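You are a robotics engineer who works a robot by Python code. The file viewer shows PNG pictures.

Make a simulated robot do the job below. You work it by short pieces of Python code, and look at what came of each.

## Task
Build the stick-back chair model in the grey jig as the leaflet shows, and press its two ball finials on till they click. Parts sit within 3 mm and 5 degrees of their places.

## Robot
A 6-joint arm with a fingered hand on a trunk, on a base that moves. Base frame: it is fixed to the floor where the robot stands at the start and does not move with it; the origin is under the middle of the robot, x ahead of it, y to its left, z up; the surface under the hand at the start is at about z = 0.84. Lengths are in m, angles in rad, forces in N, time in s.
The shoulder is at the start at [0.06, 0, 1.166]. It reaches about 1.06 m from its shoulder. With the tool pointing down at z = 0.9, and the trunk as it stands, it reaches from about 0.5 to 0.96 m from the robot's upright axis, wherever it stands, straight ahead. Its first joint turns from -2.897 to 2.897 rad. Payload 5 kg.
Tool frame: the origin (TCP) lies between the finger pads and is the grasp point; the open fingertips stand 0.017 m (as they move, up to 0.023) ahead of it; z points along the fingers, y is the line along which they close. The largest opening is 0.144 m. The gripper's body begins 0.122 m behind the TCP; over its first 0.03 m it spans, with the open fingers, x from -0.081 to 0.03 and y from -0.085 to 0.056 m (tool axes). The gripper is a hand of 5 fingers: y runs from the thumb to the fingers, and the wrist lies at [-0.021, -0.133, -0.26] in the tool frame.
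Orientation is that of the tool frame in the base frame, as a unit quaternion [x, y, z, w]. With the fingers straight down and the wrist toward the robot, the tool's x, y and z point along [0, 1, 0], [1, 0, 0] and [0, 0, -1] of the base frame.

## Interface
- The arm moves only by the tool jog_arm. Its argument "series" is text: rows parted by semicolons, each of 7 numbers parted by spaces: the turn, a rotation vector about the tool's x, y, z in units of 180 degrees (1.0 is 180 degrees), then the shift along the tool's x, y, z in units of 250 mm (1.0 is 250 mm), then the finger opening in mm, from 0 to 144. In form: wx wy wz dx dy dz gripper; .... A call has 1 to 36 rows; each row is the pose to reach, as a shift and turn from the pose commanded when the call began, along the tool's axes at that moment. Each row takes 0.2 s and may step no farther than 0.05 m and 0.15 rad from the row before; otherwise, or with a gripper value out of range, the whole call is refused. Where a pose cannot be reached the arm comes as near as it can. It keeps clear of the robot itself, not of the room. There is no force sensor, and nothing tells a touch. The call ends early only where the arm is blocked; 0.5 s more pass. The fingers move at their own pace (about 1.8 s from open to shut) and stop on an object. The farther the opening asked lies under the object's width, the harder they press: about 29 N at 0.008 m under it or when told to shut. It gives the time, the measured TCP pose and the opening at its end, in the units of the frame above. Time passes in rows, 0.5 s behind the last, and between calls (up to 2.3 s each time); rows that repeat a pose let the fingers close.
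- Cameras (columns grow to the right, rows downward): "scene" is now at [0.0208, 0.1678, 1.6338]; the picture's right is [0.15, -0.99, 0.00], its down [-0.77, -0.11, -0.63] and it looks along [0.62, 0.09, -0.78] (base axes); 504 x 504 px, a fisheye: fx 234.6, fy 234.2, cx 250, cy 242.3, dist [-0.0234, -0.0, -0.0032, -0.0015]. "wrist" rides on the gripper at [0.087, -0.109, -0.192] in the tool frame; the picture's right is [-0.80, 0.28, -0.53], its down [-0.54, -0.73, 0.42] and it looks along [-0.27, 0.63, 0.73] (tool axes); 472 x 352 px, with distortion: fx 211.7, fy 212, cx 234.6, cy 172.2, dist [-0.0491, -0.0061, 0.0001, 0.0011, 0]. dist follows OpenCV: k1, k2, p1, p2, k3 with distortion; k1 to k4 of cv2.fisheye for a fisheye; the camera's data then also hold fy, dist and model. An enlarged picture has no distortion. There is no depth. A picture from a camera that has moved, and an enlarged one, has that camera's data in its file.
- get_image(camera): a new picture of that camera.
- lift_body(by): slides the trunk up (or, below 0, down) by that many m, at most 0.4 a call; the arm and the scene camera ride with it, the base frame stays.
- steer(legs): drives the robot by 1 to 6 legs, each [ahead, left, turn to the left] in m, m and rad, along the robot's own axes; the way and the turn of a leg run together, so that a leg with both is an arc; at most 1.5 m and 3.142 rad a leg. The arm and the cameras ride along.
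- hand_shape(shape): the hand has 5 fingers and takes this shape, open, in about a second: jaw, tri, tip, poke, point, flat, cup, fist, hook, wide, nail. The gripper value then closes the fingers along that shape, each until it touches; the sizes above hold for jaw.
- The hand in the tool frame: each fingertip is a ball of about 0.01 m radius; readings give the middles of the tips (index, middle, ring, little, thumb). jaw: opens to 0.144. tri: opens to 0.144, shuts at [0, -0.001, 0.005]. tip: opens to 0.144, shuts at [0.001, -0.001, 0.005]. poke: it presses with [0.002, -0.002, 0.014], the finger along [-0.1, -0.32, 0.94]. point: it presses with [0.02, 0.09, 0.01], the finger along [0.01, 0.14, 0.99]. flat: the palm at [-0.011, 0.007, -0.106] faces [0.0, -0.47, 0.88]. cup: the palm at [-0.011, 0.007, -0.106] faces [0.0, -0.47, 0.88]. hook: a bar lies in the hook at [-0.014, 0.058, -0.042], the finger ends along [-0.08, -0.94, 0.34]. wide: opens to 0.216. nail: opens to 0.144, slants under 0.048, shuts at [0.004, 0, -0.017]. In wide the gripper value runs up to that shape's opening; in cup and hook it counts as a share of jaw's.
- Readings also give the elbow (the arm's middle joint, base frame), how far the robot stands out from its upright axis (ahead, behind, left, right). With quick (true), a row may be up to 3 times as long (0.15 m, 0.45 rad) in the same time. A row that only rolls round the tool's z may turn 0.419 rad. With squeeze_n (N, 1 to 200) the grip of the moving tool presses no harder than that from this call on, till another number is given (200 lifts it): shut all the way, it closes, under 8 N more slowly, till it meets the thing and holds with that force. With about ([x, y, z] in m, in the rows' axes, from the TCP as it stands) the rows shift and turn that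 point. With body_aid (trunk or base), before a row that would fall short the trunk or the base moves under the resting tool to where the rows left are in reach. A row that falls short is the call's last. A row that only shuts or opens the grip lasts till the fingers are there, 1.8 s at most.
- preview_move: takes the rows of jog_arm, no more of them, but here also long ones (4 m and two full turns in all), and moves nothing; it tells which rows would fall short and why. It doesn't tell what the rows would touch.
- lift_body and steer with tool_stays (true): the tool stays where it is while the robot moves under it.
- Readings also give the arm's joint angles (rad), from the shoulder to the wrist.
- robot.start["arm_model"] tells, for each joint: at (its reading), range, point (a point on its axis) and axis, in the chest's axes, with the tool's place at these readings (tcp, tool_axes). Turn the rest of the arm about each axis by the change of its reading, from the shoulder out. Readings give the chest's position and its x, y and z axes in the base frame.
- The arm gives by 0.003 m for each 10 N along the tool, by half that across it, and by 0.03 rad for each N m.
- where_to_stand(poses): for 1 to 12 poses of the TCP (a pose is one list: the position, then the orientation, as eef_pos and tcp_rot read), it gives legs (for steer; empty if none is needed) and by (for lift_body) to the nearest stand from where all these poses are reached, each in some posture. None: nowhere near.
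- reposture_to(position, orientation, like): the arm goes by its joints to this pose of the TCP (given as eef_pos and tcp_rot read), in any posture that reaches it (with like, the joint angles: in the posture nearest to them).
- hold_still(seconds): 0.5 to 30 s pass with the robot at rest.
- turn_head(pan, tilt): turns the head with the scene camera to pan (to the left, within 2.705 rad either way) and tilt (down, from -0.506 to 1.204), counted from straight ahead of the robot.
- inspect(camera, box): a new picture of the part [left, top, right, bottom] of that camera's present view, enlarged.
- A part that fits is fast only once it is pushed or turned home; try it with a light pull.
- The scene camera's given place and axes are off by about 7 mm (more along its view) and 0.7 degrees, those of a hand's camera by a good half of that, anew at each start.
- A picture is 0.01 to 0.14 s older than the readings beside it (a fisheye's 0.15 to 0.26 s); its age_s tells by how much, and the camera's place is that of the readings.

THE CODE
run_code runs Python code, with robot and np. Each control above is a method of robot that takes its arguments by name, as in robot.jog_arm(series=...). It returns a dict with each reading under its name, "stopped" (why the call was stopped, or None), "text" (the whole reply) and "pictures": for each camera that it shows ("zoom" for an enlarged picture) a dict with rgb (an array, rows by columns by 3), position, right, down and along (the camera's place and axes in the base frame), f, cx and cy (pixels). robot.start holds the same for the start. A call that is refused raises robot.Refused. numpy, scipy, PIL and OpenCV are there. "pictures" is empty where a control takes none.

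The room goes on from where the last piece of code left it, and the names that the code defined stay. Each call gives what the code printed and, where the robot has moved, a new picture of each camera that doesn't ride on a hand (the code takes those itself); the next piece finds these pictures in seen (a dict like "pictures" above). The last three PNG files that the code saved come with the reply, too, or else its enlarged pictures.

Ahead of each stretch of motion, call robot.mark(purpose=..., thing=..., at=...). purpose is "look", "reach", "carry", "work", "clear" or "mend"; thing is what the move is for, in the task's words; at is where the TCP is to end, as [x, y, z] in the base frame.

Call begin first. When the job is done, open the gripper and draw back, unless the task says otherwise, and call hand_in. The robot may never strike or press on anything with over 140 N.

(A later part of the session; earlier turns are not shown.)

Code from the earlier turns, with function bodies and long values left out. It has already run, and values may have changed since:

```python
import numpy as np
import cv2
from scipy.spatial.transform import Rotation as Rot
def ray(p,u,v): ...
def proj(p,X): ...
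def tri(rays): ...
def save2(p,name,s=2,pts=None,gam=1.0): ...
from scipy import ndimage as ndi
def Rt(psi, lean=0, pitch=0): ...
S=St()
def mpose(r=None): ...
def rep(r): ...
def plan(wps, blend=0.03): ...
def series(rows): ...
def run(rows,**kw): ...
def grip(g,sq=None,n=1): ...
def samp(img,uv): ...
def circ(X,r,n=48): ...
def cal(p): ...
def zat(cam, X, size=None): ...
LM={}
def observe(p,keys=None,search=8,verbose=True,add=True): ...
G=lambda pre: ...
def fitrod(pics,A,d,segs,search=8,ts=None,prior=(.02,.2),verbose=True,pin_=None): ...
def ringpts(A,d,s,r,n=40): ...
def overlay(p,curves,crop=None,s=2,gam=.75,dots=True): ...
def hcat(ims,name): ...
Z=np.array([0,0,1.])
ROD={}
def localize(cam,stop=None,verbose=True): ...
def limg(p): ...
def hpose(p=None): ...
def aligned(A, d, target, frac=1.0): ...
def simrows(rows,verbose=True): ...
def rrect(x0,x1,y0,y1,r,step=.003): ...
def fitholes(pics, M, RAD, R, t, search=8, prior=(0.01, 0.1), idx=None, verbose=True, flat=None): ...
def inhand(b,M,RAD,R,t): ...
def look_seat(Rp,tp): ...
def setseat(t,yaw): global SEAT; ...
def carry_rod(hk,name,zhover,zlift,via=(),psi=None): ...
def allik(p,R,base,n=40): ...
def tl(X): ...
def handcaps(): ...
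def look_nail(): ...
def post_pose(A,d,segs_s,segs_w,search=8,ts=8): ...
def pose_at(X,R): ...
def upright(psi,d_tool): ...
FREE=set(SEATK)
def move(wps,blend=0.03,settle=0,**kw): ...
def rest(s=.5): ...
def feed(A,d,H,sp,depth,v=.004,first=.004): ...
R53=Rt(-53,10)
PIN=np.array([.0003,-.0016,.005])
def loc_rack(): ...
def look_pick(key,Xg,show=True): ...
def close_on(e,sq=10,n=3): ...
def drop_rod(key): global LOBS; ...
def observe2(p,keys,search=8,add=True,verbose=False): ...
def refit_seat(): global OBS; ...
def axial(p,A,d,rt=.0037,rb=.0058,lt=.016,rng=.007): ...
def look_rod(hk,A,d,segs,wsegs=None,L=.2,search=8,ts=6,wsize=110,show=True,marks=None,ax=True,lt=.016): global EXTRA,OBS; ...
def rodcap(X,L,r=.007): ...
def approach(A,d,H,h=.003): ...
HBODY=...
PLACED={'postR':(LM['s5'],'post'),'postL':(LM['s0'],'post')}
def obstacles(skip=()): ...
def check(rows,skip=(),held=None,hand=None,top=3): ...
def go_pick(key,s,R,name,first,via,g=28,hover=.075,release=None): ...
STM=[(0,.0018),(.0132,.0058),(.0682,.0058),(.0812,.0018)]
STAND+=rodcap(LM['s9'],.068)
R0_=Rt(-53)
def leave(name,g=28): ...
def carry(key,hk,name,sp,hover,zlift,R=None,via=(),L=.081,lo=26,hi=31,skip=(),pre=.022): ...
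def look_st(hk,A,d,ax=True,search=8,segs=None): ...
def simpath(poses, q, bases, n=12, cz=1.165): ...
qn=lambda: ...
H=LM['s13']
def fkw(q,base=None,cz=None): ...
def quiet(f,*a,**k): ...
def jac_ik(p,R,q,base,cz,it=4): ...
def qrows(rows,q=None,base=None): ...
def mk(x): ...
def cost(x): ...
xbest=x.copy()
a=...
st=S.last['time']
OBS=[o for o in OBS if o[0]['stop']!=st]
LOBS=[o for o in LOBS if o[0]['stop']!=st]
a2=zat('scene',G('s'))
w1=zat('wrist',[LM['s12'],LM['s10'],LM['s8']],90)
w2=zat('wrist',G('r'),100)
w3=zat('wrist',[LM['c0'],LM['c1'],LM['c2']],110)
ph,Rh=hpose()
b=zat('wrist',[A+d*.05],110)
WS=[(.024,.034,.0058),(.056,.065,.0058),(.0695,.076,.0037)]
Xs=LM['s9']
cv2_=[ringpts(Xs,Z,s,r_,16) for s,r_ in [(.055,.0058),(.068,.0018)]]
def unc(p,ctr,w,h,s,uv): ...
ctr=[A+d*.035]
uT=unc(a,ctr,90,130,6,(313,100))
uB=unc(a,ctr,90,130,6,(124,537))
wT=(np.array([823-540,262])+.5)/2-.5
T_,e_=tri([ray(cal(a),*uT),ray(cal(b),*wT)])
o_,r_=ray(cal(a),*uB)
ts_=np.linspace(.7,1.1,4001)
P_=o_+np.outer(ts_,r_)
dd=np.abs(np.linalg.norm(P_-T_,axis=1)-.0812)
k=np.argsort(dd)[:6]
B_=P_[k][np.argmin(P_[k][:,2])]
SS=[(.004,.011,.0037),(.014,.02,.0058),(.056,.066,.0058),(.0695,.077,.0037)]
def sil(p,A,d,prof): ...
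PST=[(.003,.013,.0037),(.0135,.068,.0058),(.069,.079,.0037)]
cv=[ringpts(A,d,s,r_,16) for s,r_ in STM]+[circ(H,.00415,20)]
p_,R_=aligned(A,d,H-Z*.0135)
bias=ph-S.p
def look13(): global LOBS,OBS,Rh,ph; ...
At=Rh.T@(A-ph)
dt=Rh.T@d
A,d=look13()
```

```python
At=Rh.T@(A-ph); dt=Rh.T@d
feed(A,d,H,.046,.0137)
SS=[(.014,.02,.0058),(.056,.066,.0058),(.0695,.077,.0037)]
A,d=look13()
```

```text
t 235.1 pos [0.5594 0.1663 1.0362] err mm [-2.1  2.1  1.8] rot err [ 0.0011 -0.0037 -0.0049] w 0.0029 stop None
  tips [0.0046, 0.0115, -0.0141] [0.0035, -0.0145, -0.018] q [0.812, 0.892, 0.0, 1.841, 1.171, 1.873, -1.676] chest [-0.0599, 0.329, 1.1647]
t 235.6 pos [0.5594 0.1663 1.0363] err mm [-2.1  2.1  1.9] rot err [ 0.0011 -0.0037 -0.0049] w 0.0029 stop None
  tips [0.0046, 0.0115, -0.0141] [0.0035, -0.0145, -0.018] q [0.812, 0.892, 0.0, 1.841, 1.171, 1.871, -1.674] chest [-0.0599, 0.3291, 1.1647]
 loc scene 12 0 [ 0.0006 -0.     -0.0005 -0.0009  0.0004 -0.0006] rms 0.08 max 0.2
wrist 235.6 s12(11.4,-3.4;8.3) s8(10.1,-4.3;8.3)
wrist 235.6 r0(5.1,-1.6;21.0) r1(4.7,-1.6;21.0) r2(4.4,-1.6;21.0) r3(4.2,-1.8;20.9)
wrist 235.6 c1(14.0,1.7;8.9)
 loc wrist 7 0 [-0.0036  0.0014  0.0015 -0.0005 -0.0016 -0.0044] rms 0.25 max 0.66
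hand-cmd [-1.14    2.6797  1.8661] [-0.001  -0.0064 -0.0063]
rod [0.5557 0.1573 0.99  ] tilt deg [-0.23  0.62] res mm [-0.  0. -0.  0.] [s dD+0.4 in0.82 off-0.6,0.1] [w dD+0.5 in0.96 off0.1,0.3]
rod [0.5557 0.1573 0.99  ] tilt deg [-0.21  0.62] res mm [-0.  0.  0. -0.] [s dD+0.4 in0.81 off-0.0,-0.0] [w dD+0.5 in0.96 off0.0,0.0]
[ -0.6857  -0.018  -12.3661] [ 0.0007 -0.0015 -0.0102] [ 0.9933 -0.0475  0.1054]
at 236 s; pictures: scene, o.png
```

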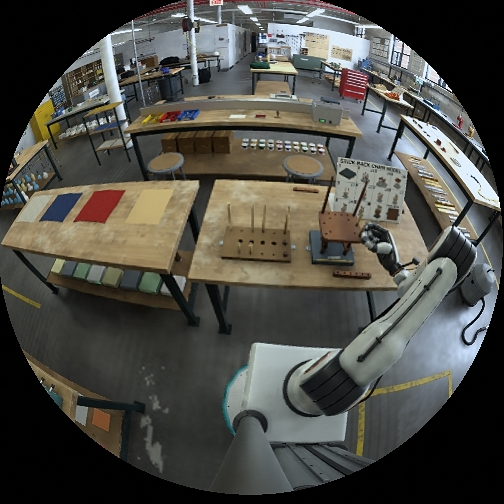

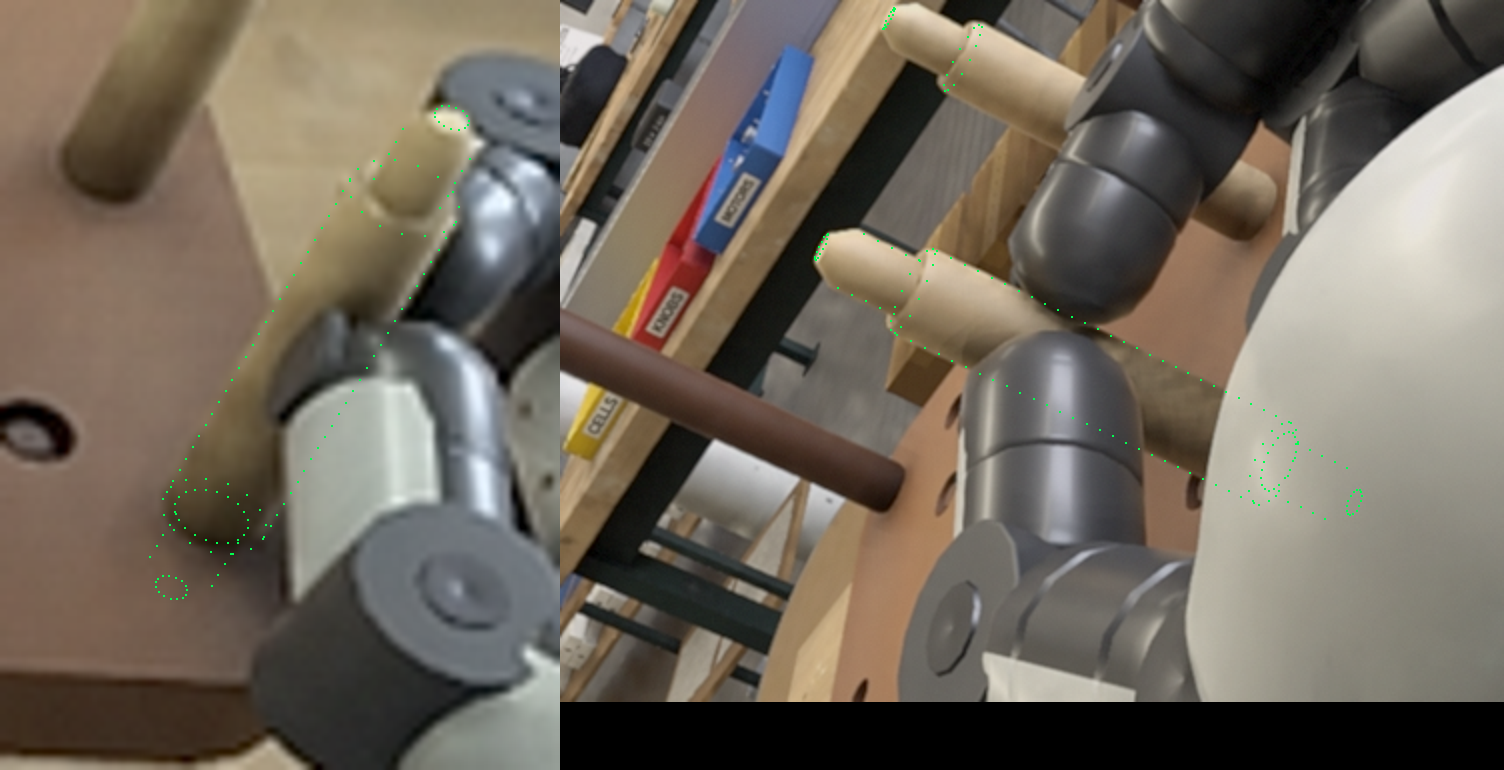

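```python
FREE.discard('s13'); PLACED['stRF']=(LM['s13'].copy(),'st')
def addstand(X,h):
    for i in range(4): STAND.append((X+Z*h*i/4,X+Z*h*(i+1)/4,.007))
addstand(LM['s13'],.068)
robot.mark(purpose='clear',thing='arm stump',at=list(S.p-S.R[:,2]*.045))
r=grip(22,n=1); print(r['fingertips'][0],r['fingertips'][4])
S.p=ph.copy(); x=xbest
wp=[dict(p=S.p-S.R[:,2]*.035,v=.015,b=.012),dict(p=S.p-S.R[:,2]*.05+Z*.06,b=.03,v=.04),dict(p=x[6:9],R=Rt(*x[9:12]),b=.06),dict(p=[.47,.38,1.12],R=Rt(-45,12,8),b=.06),dict(p=np.r_[ROD['st2'][:2],1.03],R=Rt(-53,5))]
rows=plan(wp); simrows(rows); c=check(rows[3:]); print(robot.preview_move(series=series(rows))['text'][:100])
```

```text
t 237.3 pos [0.5594 0.1663 1.0363] err mm [-2.1  2.1  1.9] rot err [ 0.0011 -0.0037 -0.0049] w 0.0221 stop None
  tips [0.0036, 0.0208, -0.0163] [0.0034, -0.0217, -0.0167] q [0.812, 0.892, 0.0, 1.841, 1.171, 1.871, -1.674] chest [-0.0599, 0.3291, 1.1647]
[0.0036, 0.0208, -0.0163] [0.0034, -0.0217, -0.0167]
rows 23 max joint step 0.32 max err 0.0 end [-0.68  0.35  0.    1.81 -1.11  1.26  1.7 ] min|j6| 0.76 j4 1.79 2.21 j7 -1.66 1.7
clearance mm (row,part): [('stRF', 8, 0, 3), ('stRFt', 10, 0, 3), ('stRM', 23, 0, 3)] rows 20
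every row is in reach
fingertips at the last pose, as now bent (base frame): [[0.534, 0.561, 1.046],
at 237 s; pictures: scene
```

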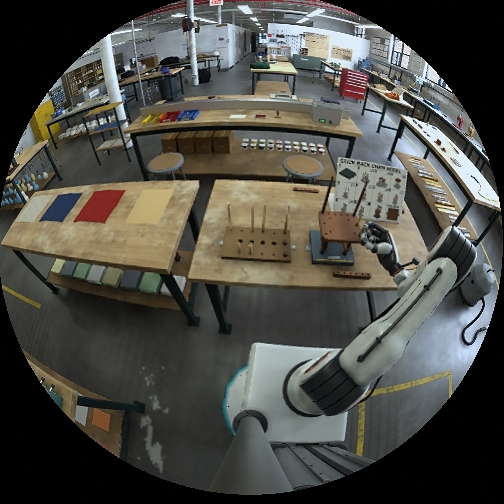

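```python
run(rows[:7]) if False else None
robot.mark(purpose='reach',thing='third arm stump',at=list(ROD['st2']+Z*.05))
run(rows)
r=robot.hand_shape(shape='tri'); S.last=r; S.g=144.; rep(r); print(r['fingertips'])
b=robot.get_image(camera='wrist')['pictures']['wrist']; save2(b,'b.png',2)
a=zat('scene',[LM['s13']+Z*.04]); hcat([overlay(a,[ringpts(LM[k],Z,s,r_,16) for k in('s9','s13') for s,r_ in [(.055,.0058),(.068,.0018)]],None,2)],'o.png')
```

```text
t 243.0 pos [0.5189 0.5743 1.0288] err mm [ 0.9 -3.8 -1.2] rot err [0.002  0.0014 0.0004] w 0.022 stop None
  tips [0.0036, 0.0208, -0.0163] [0.0034, -0.0217, -0.0167] q [-0.668, 0.344, 0.0, 1.824, -1.107, 1.241, 1.703] chest [-0.0604, 0.3312, 1.1653]
t 243.9 pos [0.5189 0.5745 1.0287] err mm [ 0.9 -3.6 -1.3] rot err [0.002  0.0014 0.0004] w 0.1334 stop None
  tips [0.0131, 0.0793, 0.0046] [0.0009, -0.0808, 0.0026] q [-0.668, 0.344, 0.0, 1.824, -1.107, 1.241, 1.703] chest [-0.0604, 0.3313, 1.1653]
[[0.0131, 0.0793, 0.0046], [-0.0129, 0.0767, 0.0062], [-0.0359, -0.0101, -0.079], [-0.0524, -0.0123, -0.0877], [0.0009, -0.0808, 0.0026]]
at 245 s; pictures: scene, b.png, o.png
```

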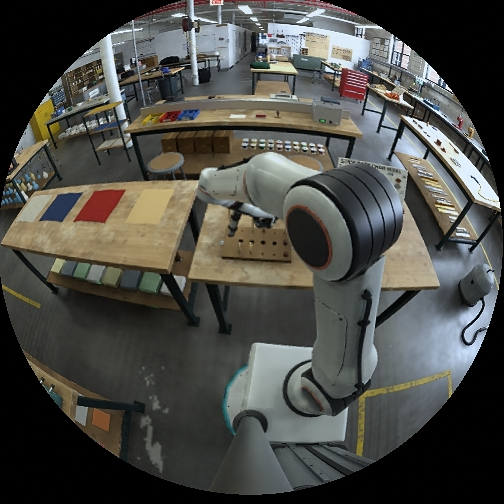

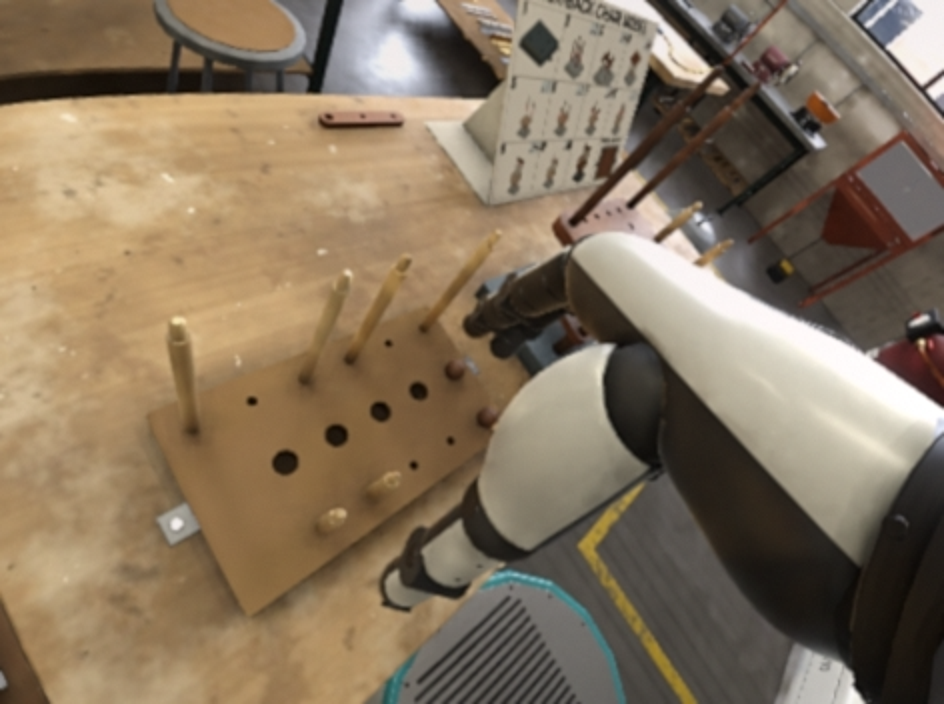

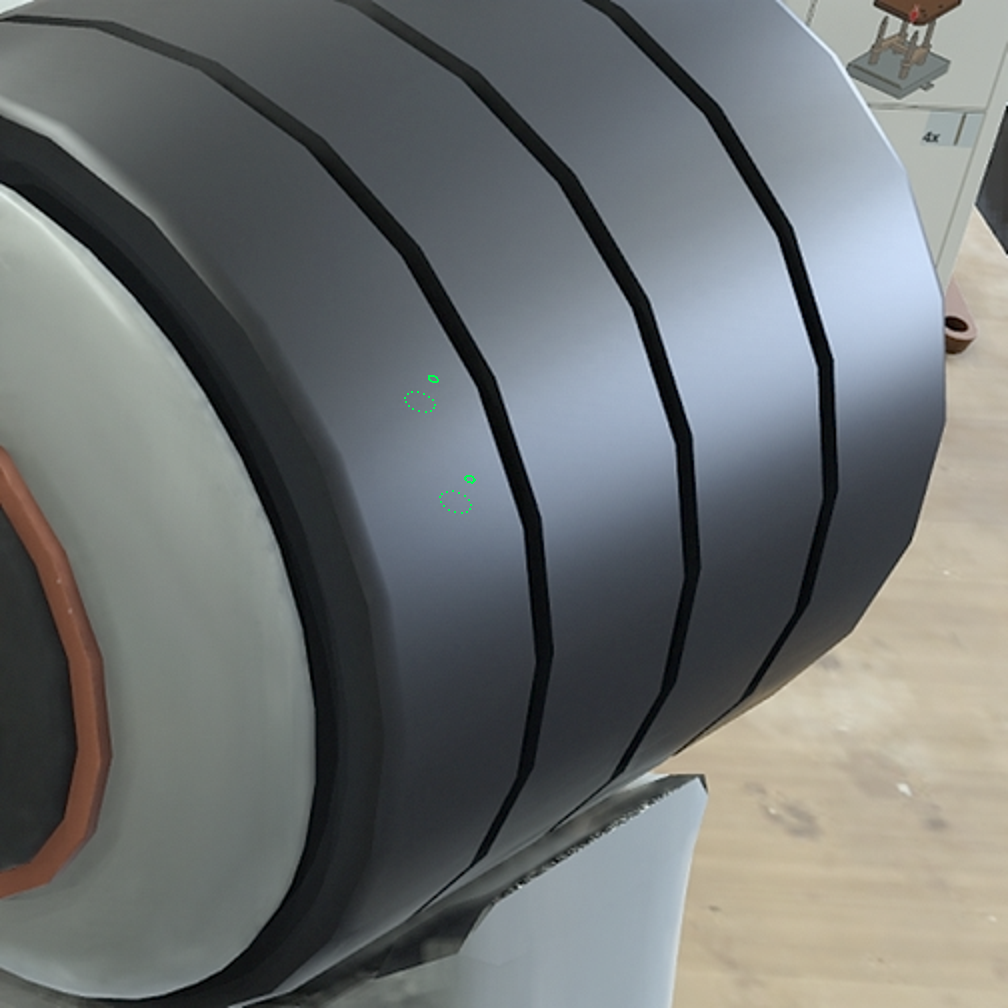

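```python
a,b2=loc_rack(); ph,Rh=hpose(); S.p=ph.copy()
PIN_tip=PIN.copy(); PIN=np.array([0.0003,0.002,0.005]); HB_tip=list(HBODY)
HB_tri=[HB_tip[i] for i in (0,1,2)]+[([.013,.024,.005],[.012,.036,-.02],.011),([.012,.036,-.02],[.011,.05,-.045],.0125),([.011,.05,-.045],[.009,.048,-.105],.0125),([-.013,.024,.005],[-.013,.036,-.02],.011),([-.013,.036,-.02],[-.014,.05,-.045],.0125),([-.014,.05,-.045],[-.015,.05,-.105],.0125)]+[HB_tip[i] for i in (8,9,10,11,12,14,15,16,17,18,19)]
HBODY=HB_tri
Xg=ROD['st2']+Z*.046; tg=Xg-R53@PIN*0-R0_@PIN
rows=plan([dict(p=tg+Z*.05,R=R0_,g=34,b=.01,v=.03),dict(p=tg+Z*.02,g=30,v=.016,b=0),dict(p=tg,v=.012)]); print(len(rows)); c=check(rows,skip=('st2',))
if c>.002: run(rows); rest(); print(S.last['fingertips']); e=look_pick('st2',Xg)
```

```text
scene 243.9 st3(1.0,1.4;-0.4)
wrist 243.9 st2(1.4,1.5;+0.4) st3(1.5,1.6;+0.4)
 loc scene 2 1 [ 0.0002  0.0002 -0.0003 -0.0004  0.001   0.0002] rms 0.15 max 0.3
 loc wrist 4 2 [ 0.0003  0.0009  0.0008 -0.0003  0.     -0.0009] rms 0.07 max 0.16
hand - cmd mm [ 1.3018 -4.6546 -4.1822] [-0.0015 -0.0006  0.0002]
11
clearance mm (row,part): [('st3t', 10, 10, 1), ('st3', 10, 10, 0), ('sp1', 67, 6, 4)] rows 11
t 249.9 pos [0.5162 0.5836 0.9136] err mm [-0.4  4.   2.5] rot err [ 0.0006 -0.0019 -0.001 ] w 0.0305 stop None
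  tips [0.0123, 0.0248, 0.0061] [0.0, -0.0258, 0.0046] q [-0.682, 0.579, 0.0, 1.784, -1.121, 1.157, 1.829] chest [-0.0602, 0.3315, 1.1653]
t 250.4 pos [0.5162 0.5835 0.9138] err mm [-0.4  3.9  2.7] rot err [ 0.0006 -0.0019 -0.001 ] w 0.0304 stop None
  tips [0.0121, 0.0258, 0.006] [0.0, -0.0258, 0.0046] q [-0.682, 0.579, 0.0, 1.784, -1.121, 1.157, 1.829] chest [-0.0602, 0.3314, 1.1653]
[[0.0121, 0.0258, 0.006], [-0.0117, 0.0248, 0.0047], [-0.0358, -0.0098, -0.0785], [-0.0524, -0.0109, -0.0878], [0.0, -0.0258, 0.0046]]
scene 250.4
wrist 250.4 st3(4.1,4.7;+0.5)
scene no landmarks
 loc wrist 3 1 [ 0.001   0.0018  0.0014 -0.0015  0.0006 -0.0003] rms 0.1 max 0.17
hand - cmd mm [-0.4615  1.1001  1.4447] [-0.0035 -0.0026 -0.0006]
rod - pinch mm [ 0.4495 -1.0817 -1.4535] tool [-0.2912  1.1282  1.4584] | wrist line says [ 0.17 -0.   -0.  ] 0.89
use [ 0.1593 -1.079  -1.4529] tool [-0.5214  0.9516  1.457 ]
at 250 s; pictures: scene, o.png
```

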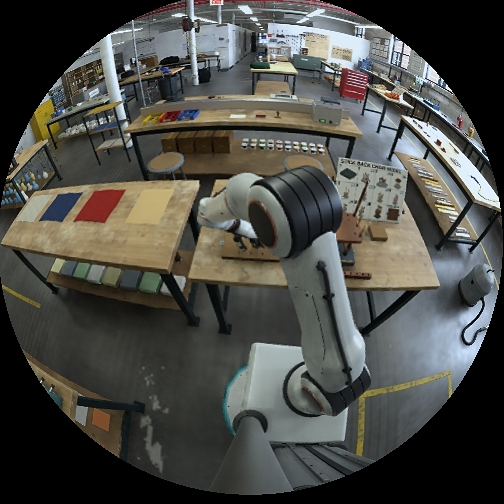

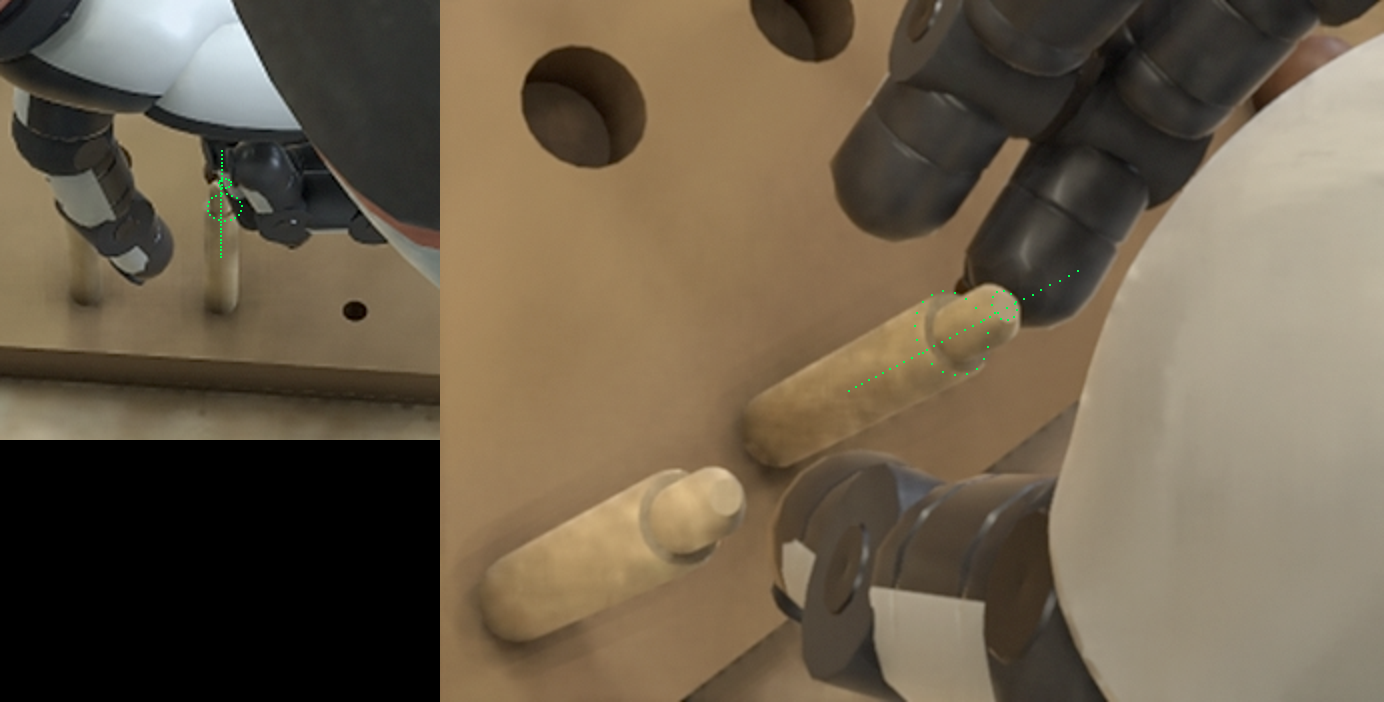

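```python
r=grip(0,sq=6,n=3); t=np.array(r['fingertips']); print(t[[0,1,4]])
b=zat('wrist',[Xg],100); hcat([overlay(b,[],None,2)],'o.png')
```

```text
t 252.7 pos [0.5162 0.5834 0.9138] err mm [-0.4  3.8  2.7] rot err [ 0.0006 -0.0019 -0.001 ] w 0.0009 stop None
  tips [0.0124, 0.0075, 0.0057] [0.0009, -0.013, 0.0045] q [-0.682, 0.579, 0.0, 1.784, -1.121, 1.157, 1.829] chest [-0.0602, 0.3314, 1.1653]
[[ 0.0124  0.0075  0.0057]
 [-0.0122  0.0079  0.0058]
 [ 0.0009 -0.013   0.0045]]
at 253 s; pictures: scene, o.png
```

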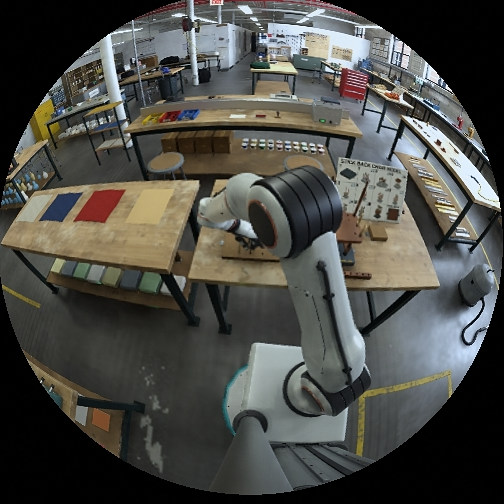

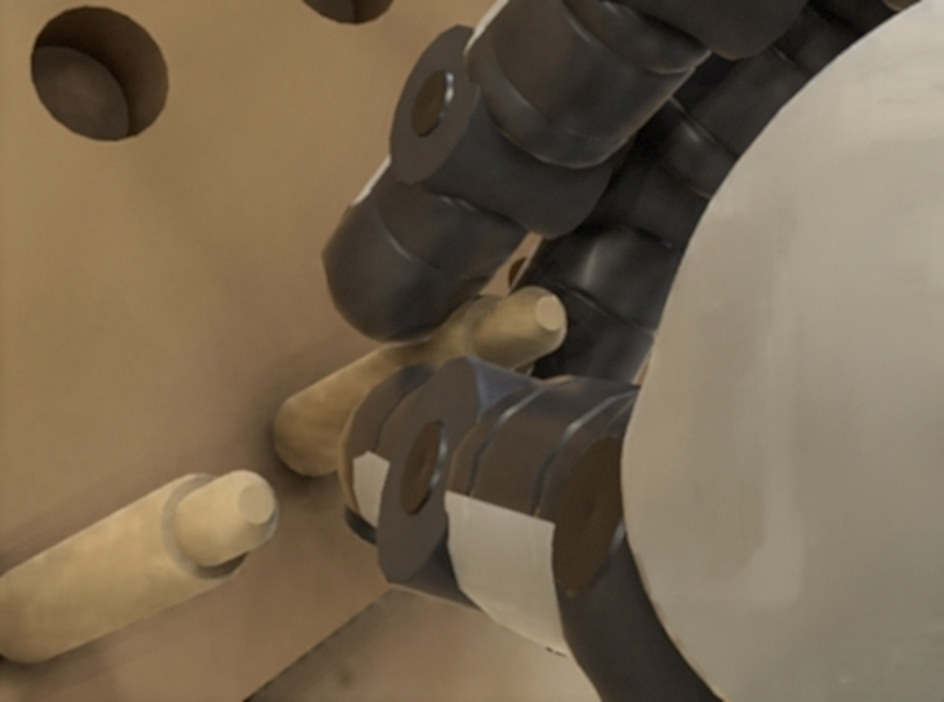

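```python
robot.mark(purpose='carry',thing='third arm stump',at=list(LM['s8']+Z*.05))
move([dict(p=S.p+Z*.022,v=.008)]); rest(); t=np.array(S.last['fingertips']); print(t[[0,1,4]])
b=zat('wrist',[Xg+Z*.02],100); hcat([overlay(b,[],None,2)],'o.png')
```

```text
t 253.8 pos [0.5168 0.5824 0.9372] err mm [0.2 2.8 4.1] rot err [ 0.0006 -0.0019 -0.001 ] w 0.0009 stop None
  tips [0.0124, 0.0075, 0.0057] [0.0009, -0.013, 0.0045] q [-0.682, 0.539, 0.0, 1.782, -1.112, 1.192, 1.782] chest [-0.0602, 0.3315, 1.1653]
t 254.3 pos [0.5167 0.5821 0.9375] err mm [0.1 2.5 4.4] rot err [ 0.0006 -0.0019 -0.001 ] w 0.0001 stop None
  tips [0.0124, 0.0075, 0.0057] [0.0009, -0.013, 0.0045] q [-0.682, 0.539, 0.0, 1.782, -1.114, 1.192, 1.782] chest [-0.0603, 0.3314, 1.1653]
[[ 0.0124  0.0075  0.0057]
 [-0.0122  0.0079  0.0058]
 [ 0.0009 -0.013   0.0045]]
at 254 s; pictures: scene, o.png
```

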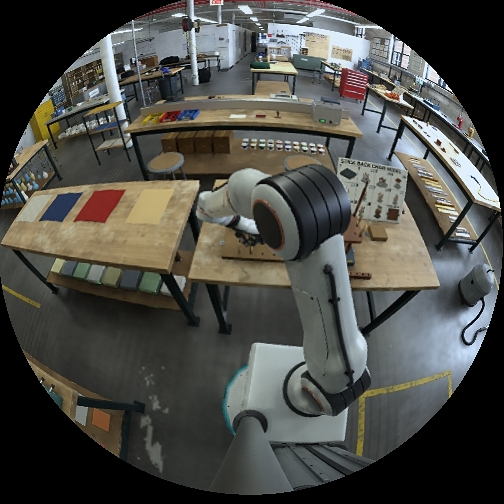

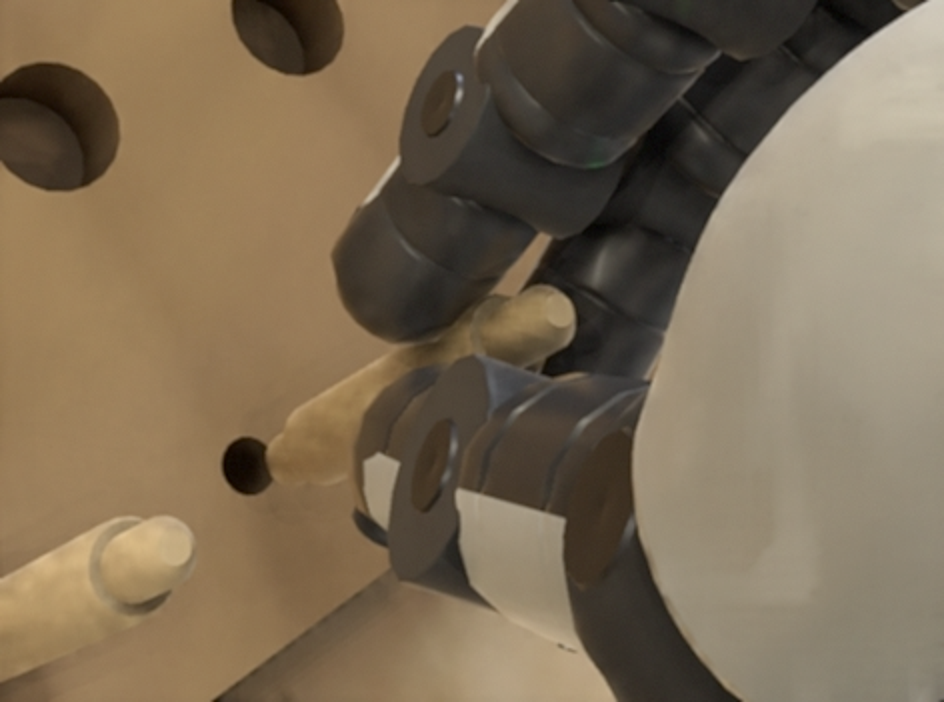

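```python
PIN=np.array([0.0003,0.0012,0.005])
def carry2(key,hk,name,sp,hover,zlift,R=None,via=(),L=.081,skip=(),pre=.022,first=(),go=True):
    H=LM[hk]; R=S.R if R is None else R
    pm_,_=mpose(); S.p=pm_-np.array([0,.001,.001]); tgt=H+Z*(sp+hover)-R@PIN
    p0=S.p.copy(); up=S.R.T@Z; held=(PIN-up*(sp-.003),PIN+up*(L-sp-.003),.0058)
    wp=list(first)+[dict(p=np.r_[p0[:2],zlift],v=.04,b=.05 if zlift-p0[2]>.12 else .018)]+list(via)+[dict(p=tgt+Z*pre,R=R,v=.04,b=.012),dict(p=tgt,v=.012)]
    rows=plan(wp); c=check(rows,skip=(key,)+tuple(skip),held=held); simrows(rows)
    if c<.001 or not go: print('NOT RUN'); return None
    if key in ROD: drop_rod(key)
    robot.mark(purpose='carry',thing=name,at=list(tgt-Z*(hover+.014))); run(rows); rest(); return H
H=carry2('st2','s8','third arm stump',.059,.009,1.09,R=R0_,via=[dict(p=[.56,.37,1.11],b=.04)],pre=.025)
if H is not None:
    ph,Rh=mpose(); A,d,off=look_st('s8',ph+Rh@PIN-Z*.059,Z.copy())
```

```text
clearance mm (row,part): [('seat', 7, 13, 20), ('postL', 16, 10, 4), ('st3t', 16, 0, 0)] rows 14
rows 14 max joint step 0.09 max err 0.0 end [-0.12  0.26  0.    1.81 -1.02  1.02  1.22] min|j6| 1.02 j4 1.71 1.85 j7 1.17 1.75
t 257.9 pos [0.5995 0.3039 1.076 ] err mm [-1.   2.5  0.6] rot err [ 0.0006 -0.0019 -0.001 ] w 0.0001 stop None
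  tips [0.0131, 0.0064, 0.0063] [-0.0011, -0.0147, 0.0037] q [-0.124, 0.255, 0.0, 1.812, -1.023, 1.021, 1.222] chest [-0.0599, 0.3294, 1.1652]
t 258.4 pos [0.5996 0.3039 1.0761] err mm [-0.9  2.5  0.7] rot err [ 0.0006 -0.0019 -0.001 ] w 0.0001 stop None
  tips [0.0131, 0.0064, 0.0063] [-0.0011, -0.0147, 0.0037] q [-0.124, 0.255, 0.0, 1.812, -1.023, 1.021, 1.222] chest [-0.0599, 0.3294, 1.1652]
 loc scene 10 0 [ 0.0011 -0.      0.0002 -0.0006  0.0001 -0.0006] rms 0.23 max 0.47
 loc wrist 2 0 [-0.0004  0.0014 -0.     -0.001  -0.0004 -0.0002] rms 0.04 max 0.05
axial tip/shoulder mm [-2.6 -2.4]
rod [0.5999 0.3034 1.0096] tilt deg [ 0.57 -0.45] res mm [-0.  0.  0. -0.] [s dD+0.6 in0.62 off-0.0,-0.0] [w dD+0.3 in0.65 off0.1,-0.8]
foot offset mm [-1.5714  2.7484  7.2009] axis at rim [-1.6436  2.8048]
at 258 s; pictures: scene, o.png
```

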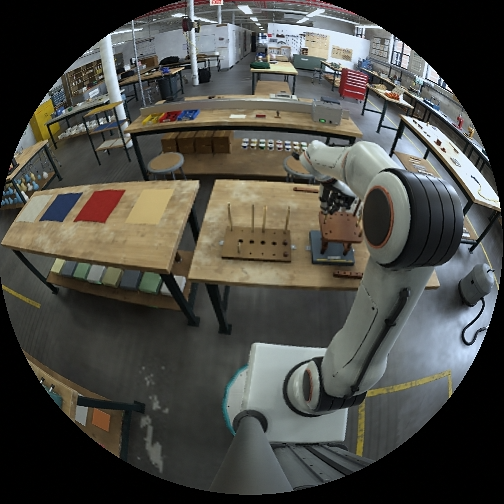

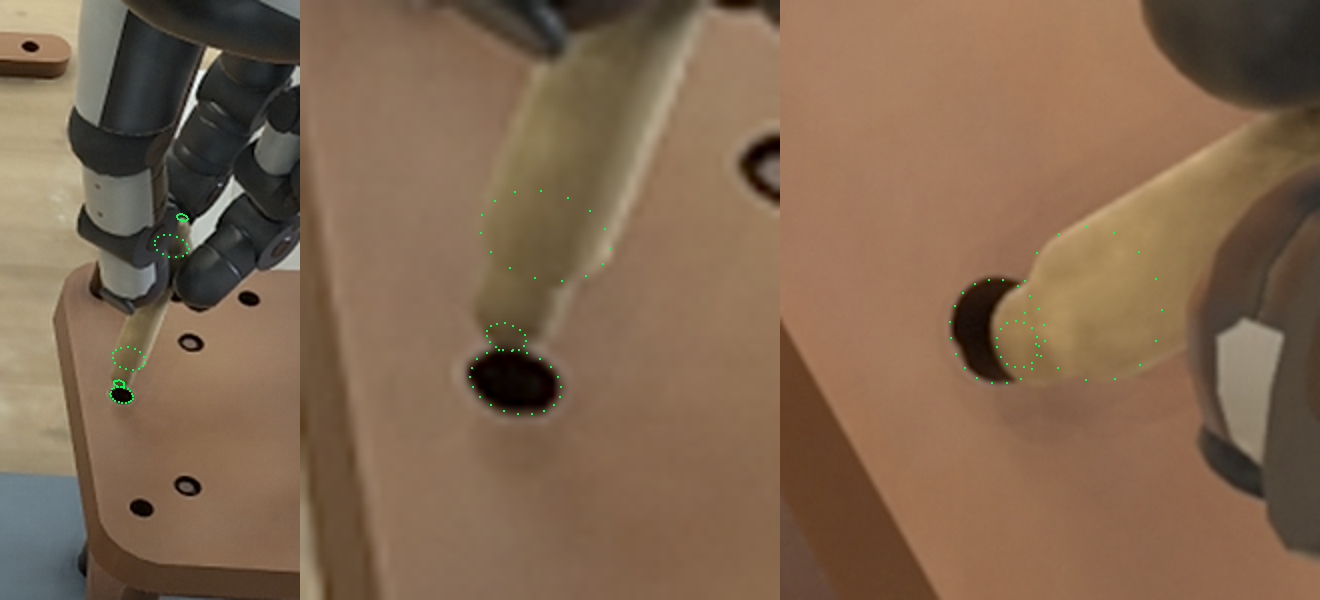

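```python
ph,Rh=hpose(); At=Rh.T@(A-ph); dt=Rh.T@d; print(At,dt)
approach(A,d,H,.0025)
ph,Rh=mpose(); STF2=[(.0045,.011,.0037),(.015,.045,.0058),(.071,.077,.0037)]
A,d,off=look_st('s8',ph+Rh@At,Rh@dt,segs=STF2,search=6)
```

```text
[ 0.0007 -0.0007  0.0642] [ 0.0039  0.0144 -0.9999]
t 259.1 pos [0.5992 0.301  1.0712] err mm [-2.2  1.9  0.5] rot err [ 0.0022  0.0018 -0.0004] w 0.0001 stop None
  tips [0.0131, 0.0064, 0.0063] [-0.0011, -0.0147, 0.0037] q [-0.124, 0.257, 0.0, 1.826, -1.042, 1.002, 1.251] chest [-0.0599, 0.3294, 1.1652]
t 259.6 pos [0.5991 0.301  1.0714] err mm [-2.3  1.9  0.7] rot err [ 0.0022  0.0018 -0.0004] w 0.0001 stop None
  tips [0.0131, 0.0064, 0.0063] [-0.0002, -0.0143, 0.0034] q [-0.124, 0.257, 0.0, 1.826, -1.042, 1.004, 1.251] chest [-0.0599, 0.3294, 1.1652]
 loc scene 6 0 [ 0.001  -0.      0.0001 -0.0007  0.0002 -0.0008] rms 0.25 max 0.4
 loc wrist 2 0 [-0.0011  0.0008 -0.     -0.0006 -0.0009 -0.0001] rms 0.03 max 0.06
axial tip/shoulder mm [-5.2 -0.4]
rod [0.5989 0.3009 1.0068] tilt deg [ 1.93 -0.52] res mm [-0.  0.  0. -0.] [s dD+0.5 in0.75 off0.0,0.0] [w dD+0.3 in0.61 off0.0,-0.1]
foot offset mm [-2.6039  0.2904  4.4214] axis at rim [-2.7531  0.3307]
at 260 s; pictures: scene, o.png
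```

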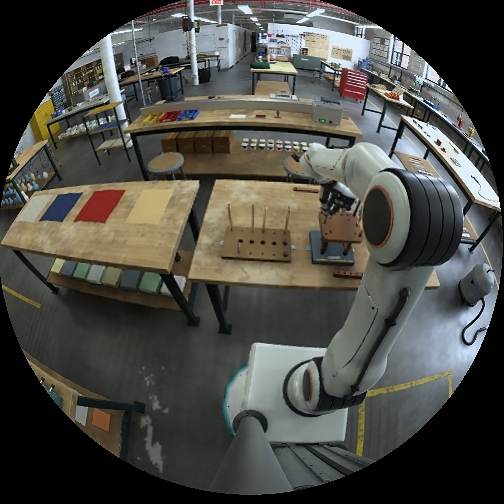

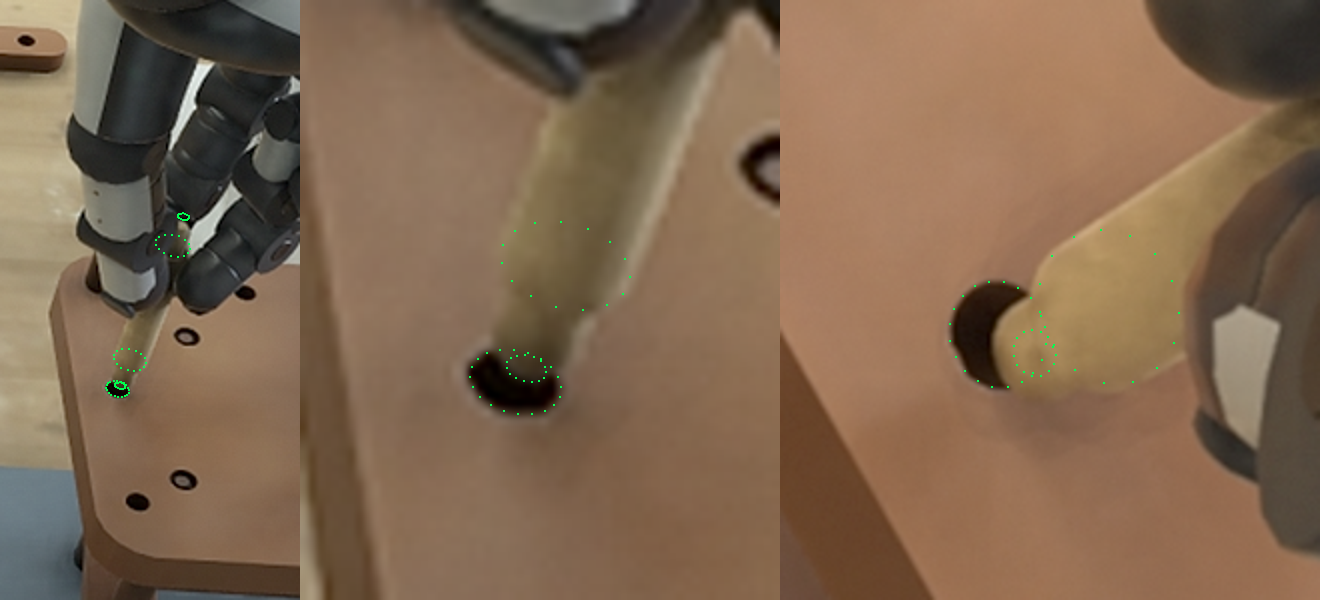

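```python
a=zat('scene',[H+Z*.04]); b=zat('wrist',[A+d*.04],70)
def showrod(a,b,A,d,marks=STM,prof=PST,L=.081,w=70,h=110,s=7,extra=()):
    cv=[ringpts(A,d,s_,r_,16) for s_,r_ in marks]+[circ(H,.00415,20)]+list(extra)
    hcat([overlay(a,cv+[sil(a,A,d,prof)],([A+d*L*.45],w,h),s),overlay(b,cv+[sil(b,A,d,prof)],None,2)],'o.png')
showrod(a,b,A,d)
```

```text
at 260 s; pictures: o.png
```

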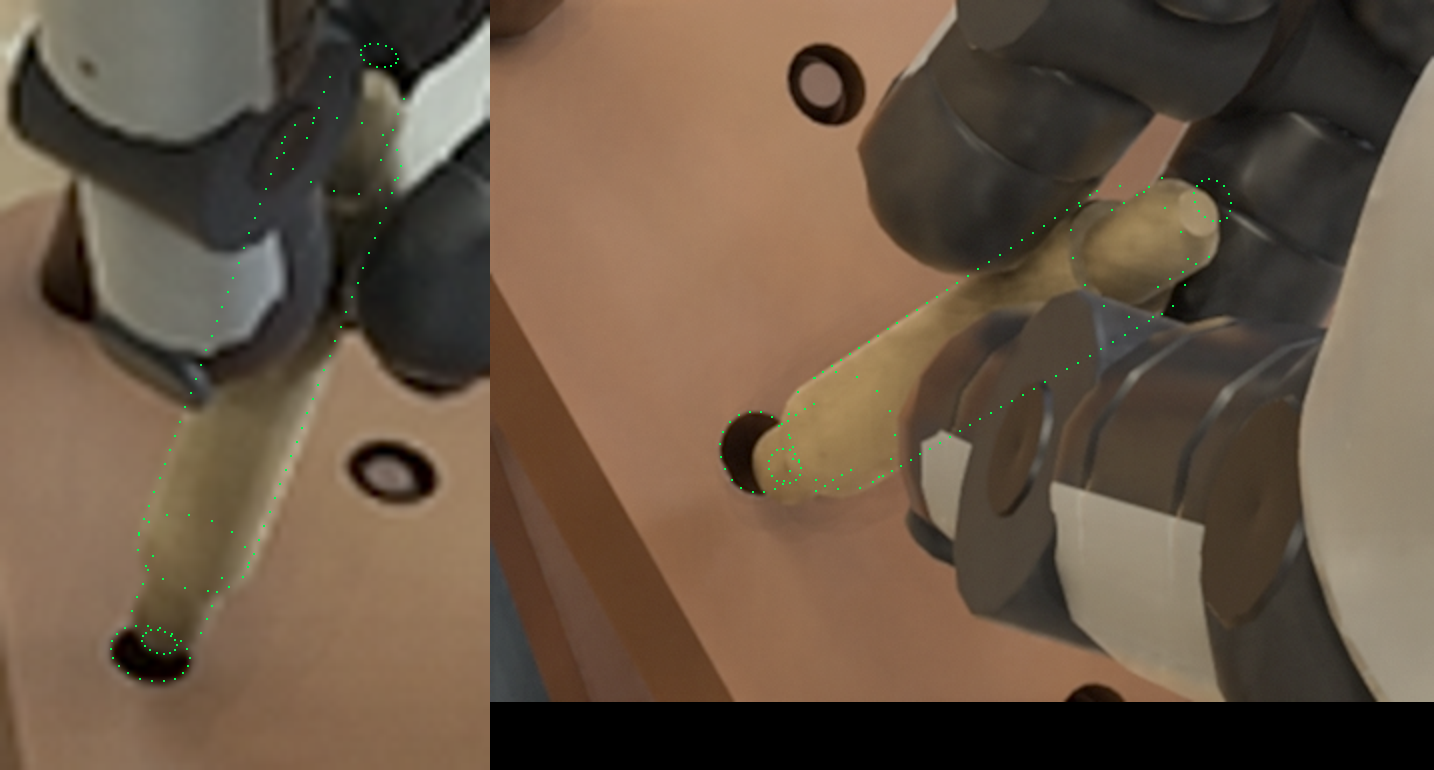

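```python
PROF={'st':[(0,.0019),(.0032,.00365),(.013,.00365),(.013,.0058),(.0675,.0058),(.0675,.00365),(.0773,.00365),(.0805,.0019)]}
def rod_edges(pc,A,d,prof,n=40):
    # outline of the union of frusta as seen by camera pc: 3D points + outward 2D normals
    from matplotlib.path import Path
    polys=[];P3=[]
    for (s0,r0),(s1,r1) in zip(prof[:-1],prof[1:]):
        if s1<=s0: continue
        X=np.r_[ringpts(A,d,s0,r0,n+1)[:-1],ringpts(A,d,s1,r1,n+1)[:-1]]; uv=proj(pc,X); h=cv2.convexHull(uv.astype(np.float32),returnPoints=False).ravel()
        polys.append((X[h],uv[h]))
    out=[];N=[]
    for i,(X,uv) in enumerate(polys):
        c=uv.mean(0)
        for j in range(len(X)):
            k=(j+1)%len(X); l=np.linalg.norm(uv[k]-uv[j]); m=max(1,int(l/2.5)); t=uv[k]-uv[j]; nn=np.array([t[1],-t[0]])/(l+1e-9); nn*=np.sign(nn@(uv[j]-c))
            for f in (np.arange(m)+.5)/m:
                u=uv[j]+t*f
                if all(cv2.pointPolygonTest(q.astype(np.float32),tuple(map(float,u+nn*.3)),False)<0 for ii,(_,q) in enumerate(polys) if ii!=i): out.append(X[j]+(X[k]-X[j])*f);N.append(np.r_[nn,min(1,l/m/2.5)])
    return np.array(out),np.array(N)
def rodness(rgb):
    a=rgb.astype(np.float32)+4; s=a.sum(-1); return ndi.gaussian_filter(((a[...,1]-a[...,2])-.7*(a[...,0]-a[...,1]))/s,.6)
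def rod_edges(pc,A,d,prof,n=40):
    polys=[]
    for (s0,r0),(s1,r1) in zip(prof[:-1],prof[1:]):
        if s1<=s0: continue
        X=np.r_[ringpts(A,d,s0,r0,n+1)[:-1],ringpts(A,d,s1,r1,n+1)[:-1]]; uv=proj(pc,X); h=cv2.convexHull(uv.astype(np.float32),returnPoints=False).ravel()
        polys.append((X[h],uv[h]))
    out=[];N=[]
    for i,(X,uv) in enumerate(polys):
        c=uv.mean(0)
        for j in range(len(X)):
            k=(j+1)%len(X); l=np.linalg.norm(uv[k]-uv[j]); m=max(1,int(l/2.5)); t=uv[k]-uv[j]; nn=np.array([t[1],-t[0]])/(l+1e-9); nn*=np.sign(nn@(uv[j]-c))
            for f in (np.arange(m)+.5)/m:
                u=uv[j]+t*f
                if all(cv2.pointPolygonTest(q.astype(np.float32),tuple(map(float,u+nn*.3)),False)<0 for ii,(_,q) in enumerate(polys) if ii!=i): out.append(X[j]+(X[k]-X[j])*f);N.append(np.r_[nn,min(1,l/m/2.5)])
    return np.array(out),np.array(N)
def fitfull(pics,A,d,prof,ranges=(.0035,.002,.001,.0006),verbose=True,thr=.035):
    A=np.array(A,float);d=np.array(d,float)/np.linalg.norm(d); L=prof[-1][0]; IM=[(cal(p),limg(p),rodness(p['rgb'])[...,None]) for p in pics]
    for rg in ranges:
        M=[];bb=[];W=[];info=[]; e1=np.cross([0,1,0],d);e1/=np.linalg.norm(e1);e2=np.cross(d,e1); C_=A+d*L/2
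        for pc,img,rn in IM:
            X,N=rod_edges(pc,A,d,prof); uv=proj(pc,X); n=N[:,:2]; mpp=((C_-pc['position'])@pc['along'])/pc['f']; R_=max(1.5,rg/mpp); s=np.linspace(-R_,R_,int(R_*6)+1)
            Hh,Ww=img.shape[:2]; P=uv[:,None]+s[None,:,None]*n[:,None]; nn=n[:,None]
            g=np.linalg.norm(samp(img,P+.8*nn)-samp(img,P-.8*nn),axis=-1); k_=max(1.5,.0009/mpp)
            ins=samp(rn,P-k_*nn)[...,0]; outs=samp(rn,P+k_*nn)[...,0]
            g=g*(ins>thr)*(1+np.clip((ins-outs)/.02,-.7,2))*np.exp(-(s/R_)**2/2); k=g.argmax(1); mx=g.max(1); ww=np.clip(g-.6*mx[:,None],0,None)*(np.abs(s[None]-s[k][:,None])<1.5); off=(ww*s).sum(1)/(ww.sum(1)+1e-9)
            ok=(mx>0)&(k>0)&(k<len(s)-1)&(uv.min(1)>3)&(uv[:,0]<Ww-4)&(uv[:,1]<Hh-4)
            J=[]
            for v in (e1,e2,d): J.append(((proj(pc,X+v*1e-4)-uv)*n).sum(1)/1e-4)
            for v in (e1,e2): J.append(((proj(pc,X+np.outer((X-C_)@d,v)*1e-3-np.outer((X-C_)@v,d)*1e-3)-uv)*n).sum(1)/1e-3)
            J=np.array(J).T*mpp; M.append(J[ok]);bb.append(off[ok]*mpp);W.append(np.sqrt(N[ok,2])*np.clip(mx[ok]/(np.median(mx[ok])+1e-9),0,1)**.5);info.append((ok.sum(),len(ok)))
        ns=[len(m) for m in M]; M=np.vstack(M);bb=np.concatenate(bb);W=np.concatenate(W); M=np.c_[M,np.zeros((len(M),len(ns)))]; o=0
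        for i,m in enumerate(ns): M[o:o+m,5+i]=1;o+=m
        Pm=np.diag([.05,.05,.05,.003,.003]+[8.]*len(ns)); w=W.copy()
        for it in range(12):
            x=np.linalg.lstsq(np.r_[M*w[:,None],Pm],np.r_[bb*w,np.zeros(len(Pm))],rcond=None)[0]; res=bb-M@x; w=W/(1+(res/max(.00025,rg*.3*.75**it))**2)
        C_=C_+x[0]*e1+x[1]*e2+x[2]*d; d=d+x[3]*e1+x[4]*e2; d/=np.linalg.norm(d); A=C_-d*L/2
    if verbose: print('full fit tilt',np.degrees(d[:2]).round(2),'pts',[(int(i),j) for i,j in info],'inl',(np.abs(res)<.0003).mean().round(2),'dr',(x[5:]*1000).round(2))
    return A,d
def showfull(pics,A,d,prof,w=70,h=110,s=7,extra=()):
    L=prof[-1][0]; cv=lambda p:[rod_edges(cal(p),A,d,prof)[0][::2],circ(H,.00415,20),ringpts(A,d,L,prof[-1][1],12)]+list(extra)
    hcat([overlay(p,cv(p),([A+d*L*.45],w,h),s) if p['cam']=='scene' else overlay(p,cv(p),None,2) for p in pics],'o.png')
A,d=fitfull([a,b],A-Z*.001,Z,PROF['st']); print((A-H)*1000); showfull([a,b],A,d,PROF['st'])
```

```text
full fit tilt [ 1.5  -1.27] pts [(99, 152), (198, 258)] inl 0.71 dr [-0.01  0.04]
[-2.487   0.7114  2.1727]
at 260 s; pictures: o.png
```

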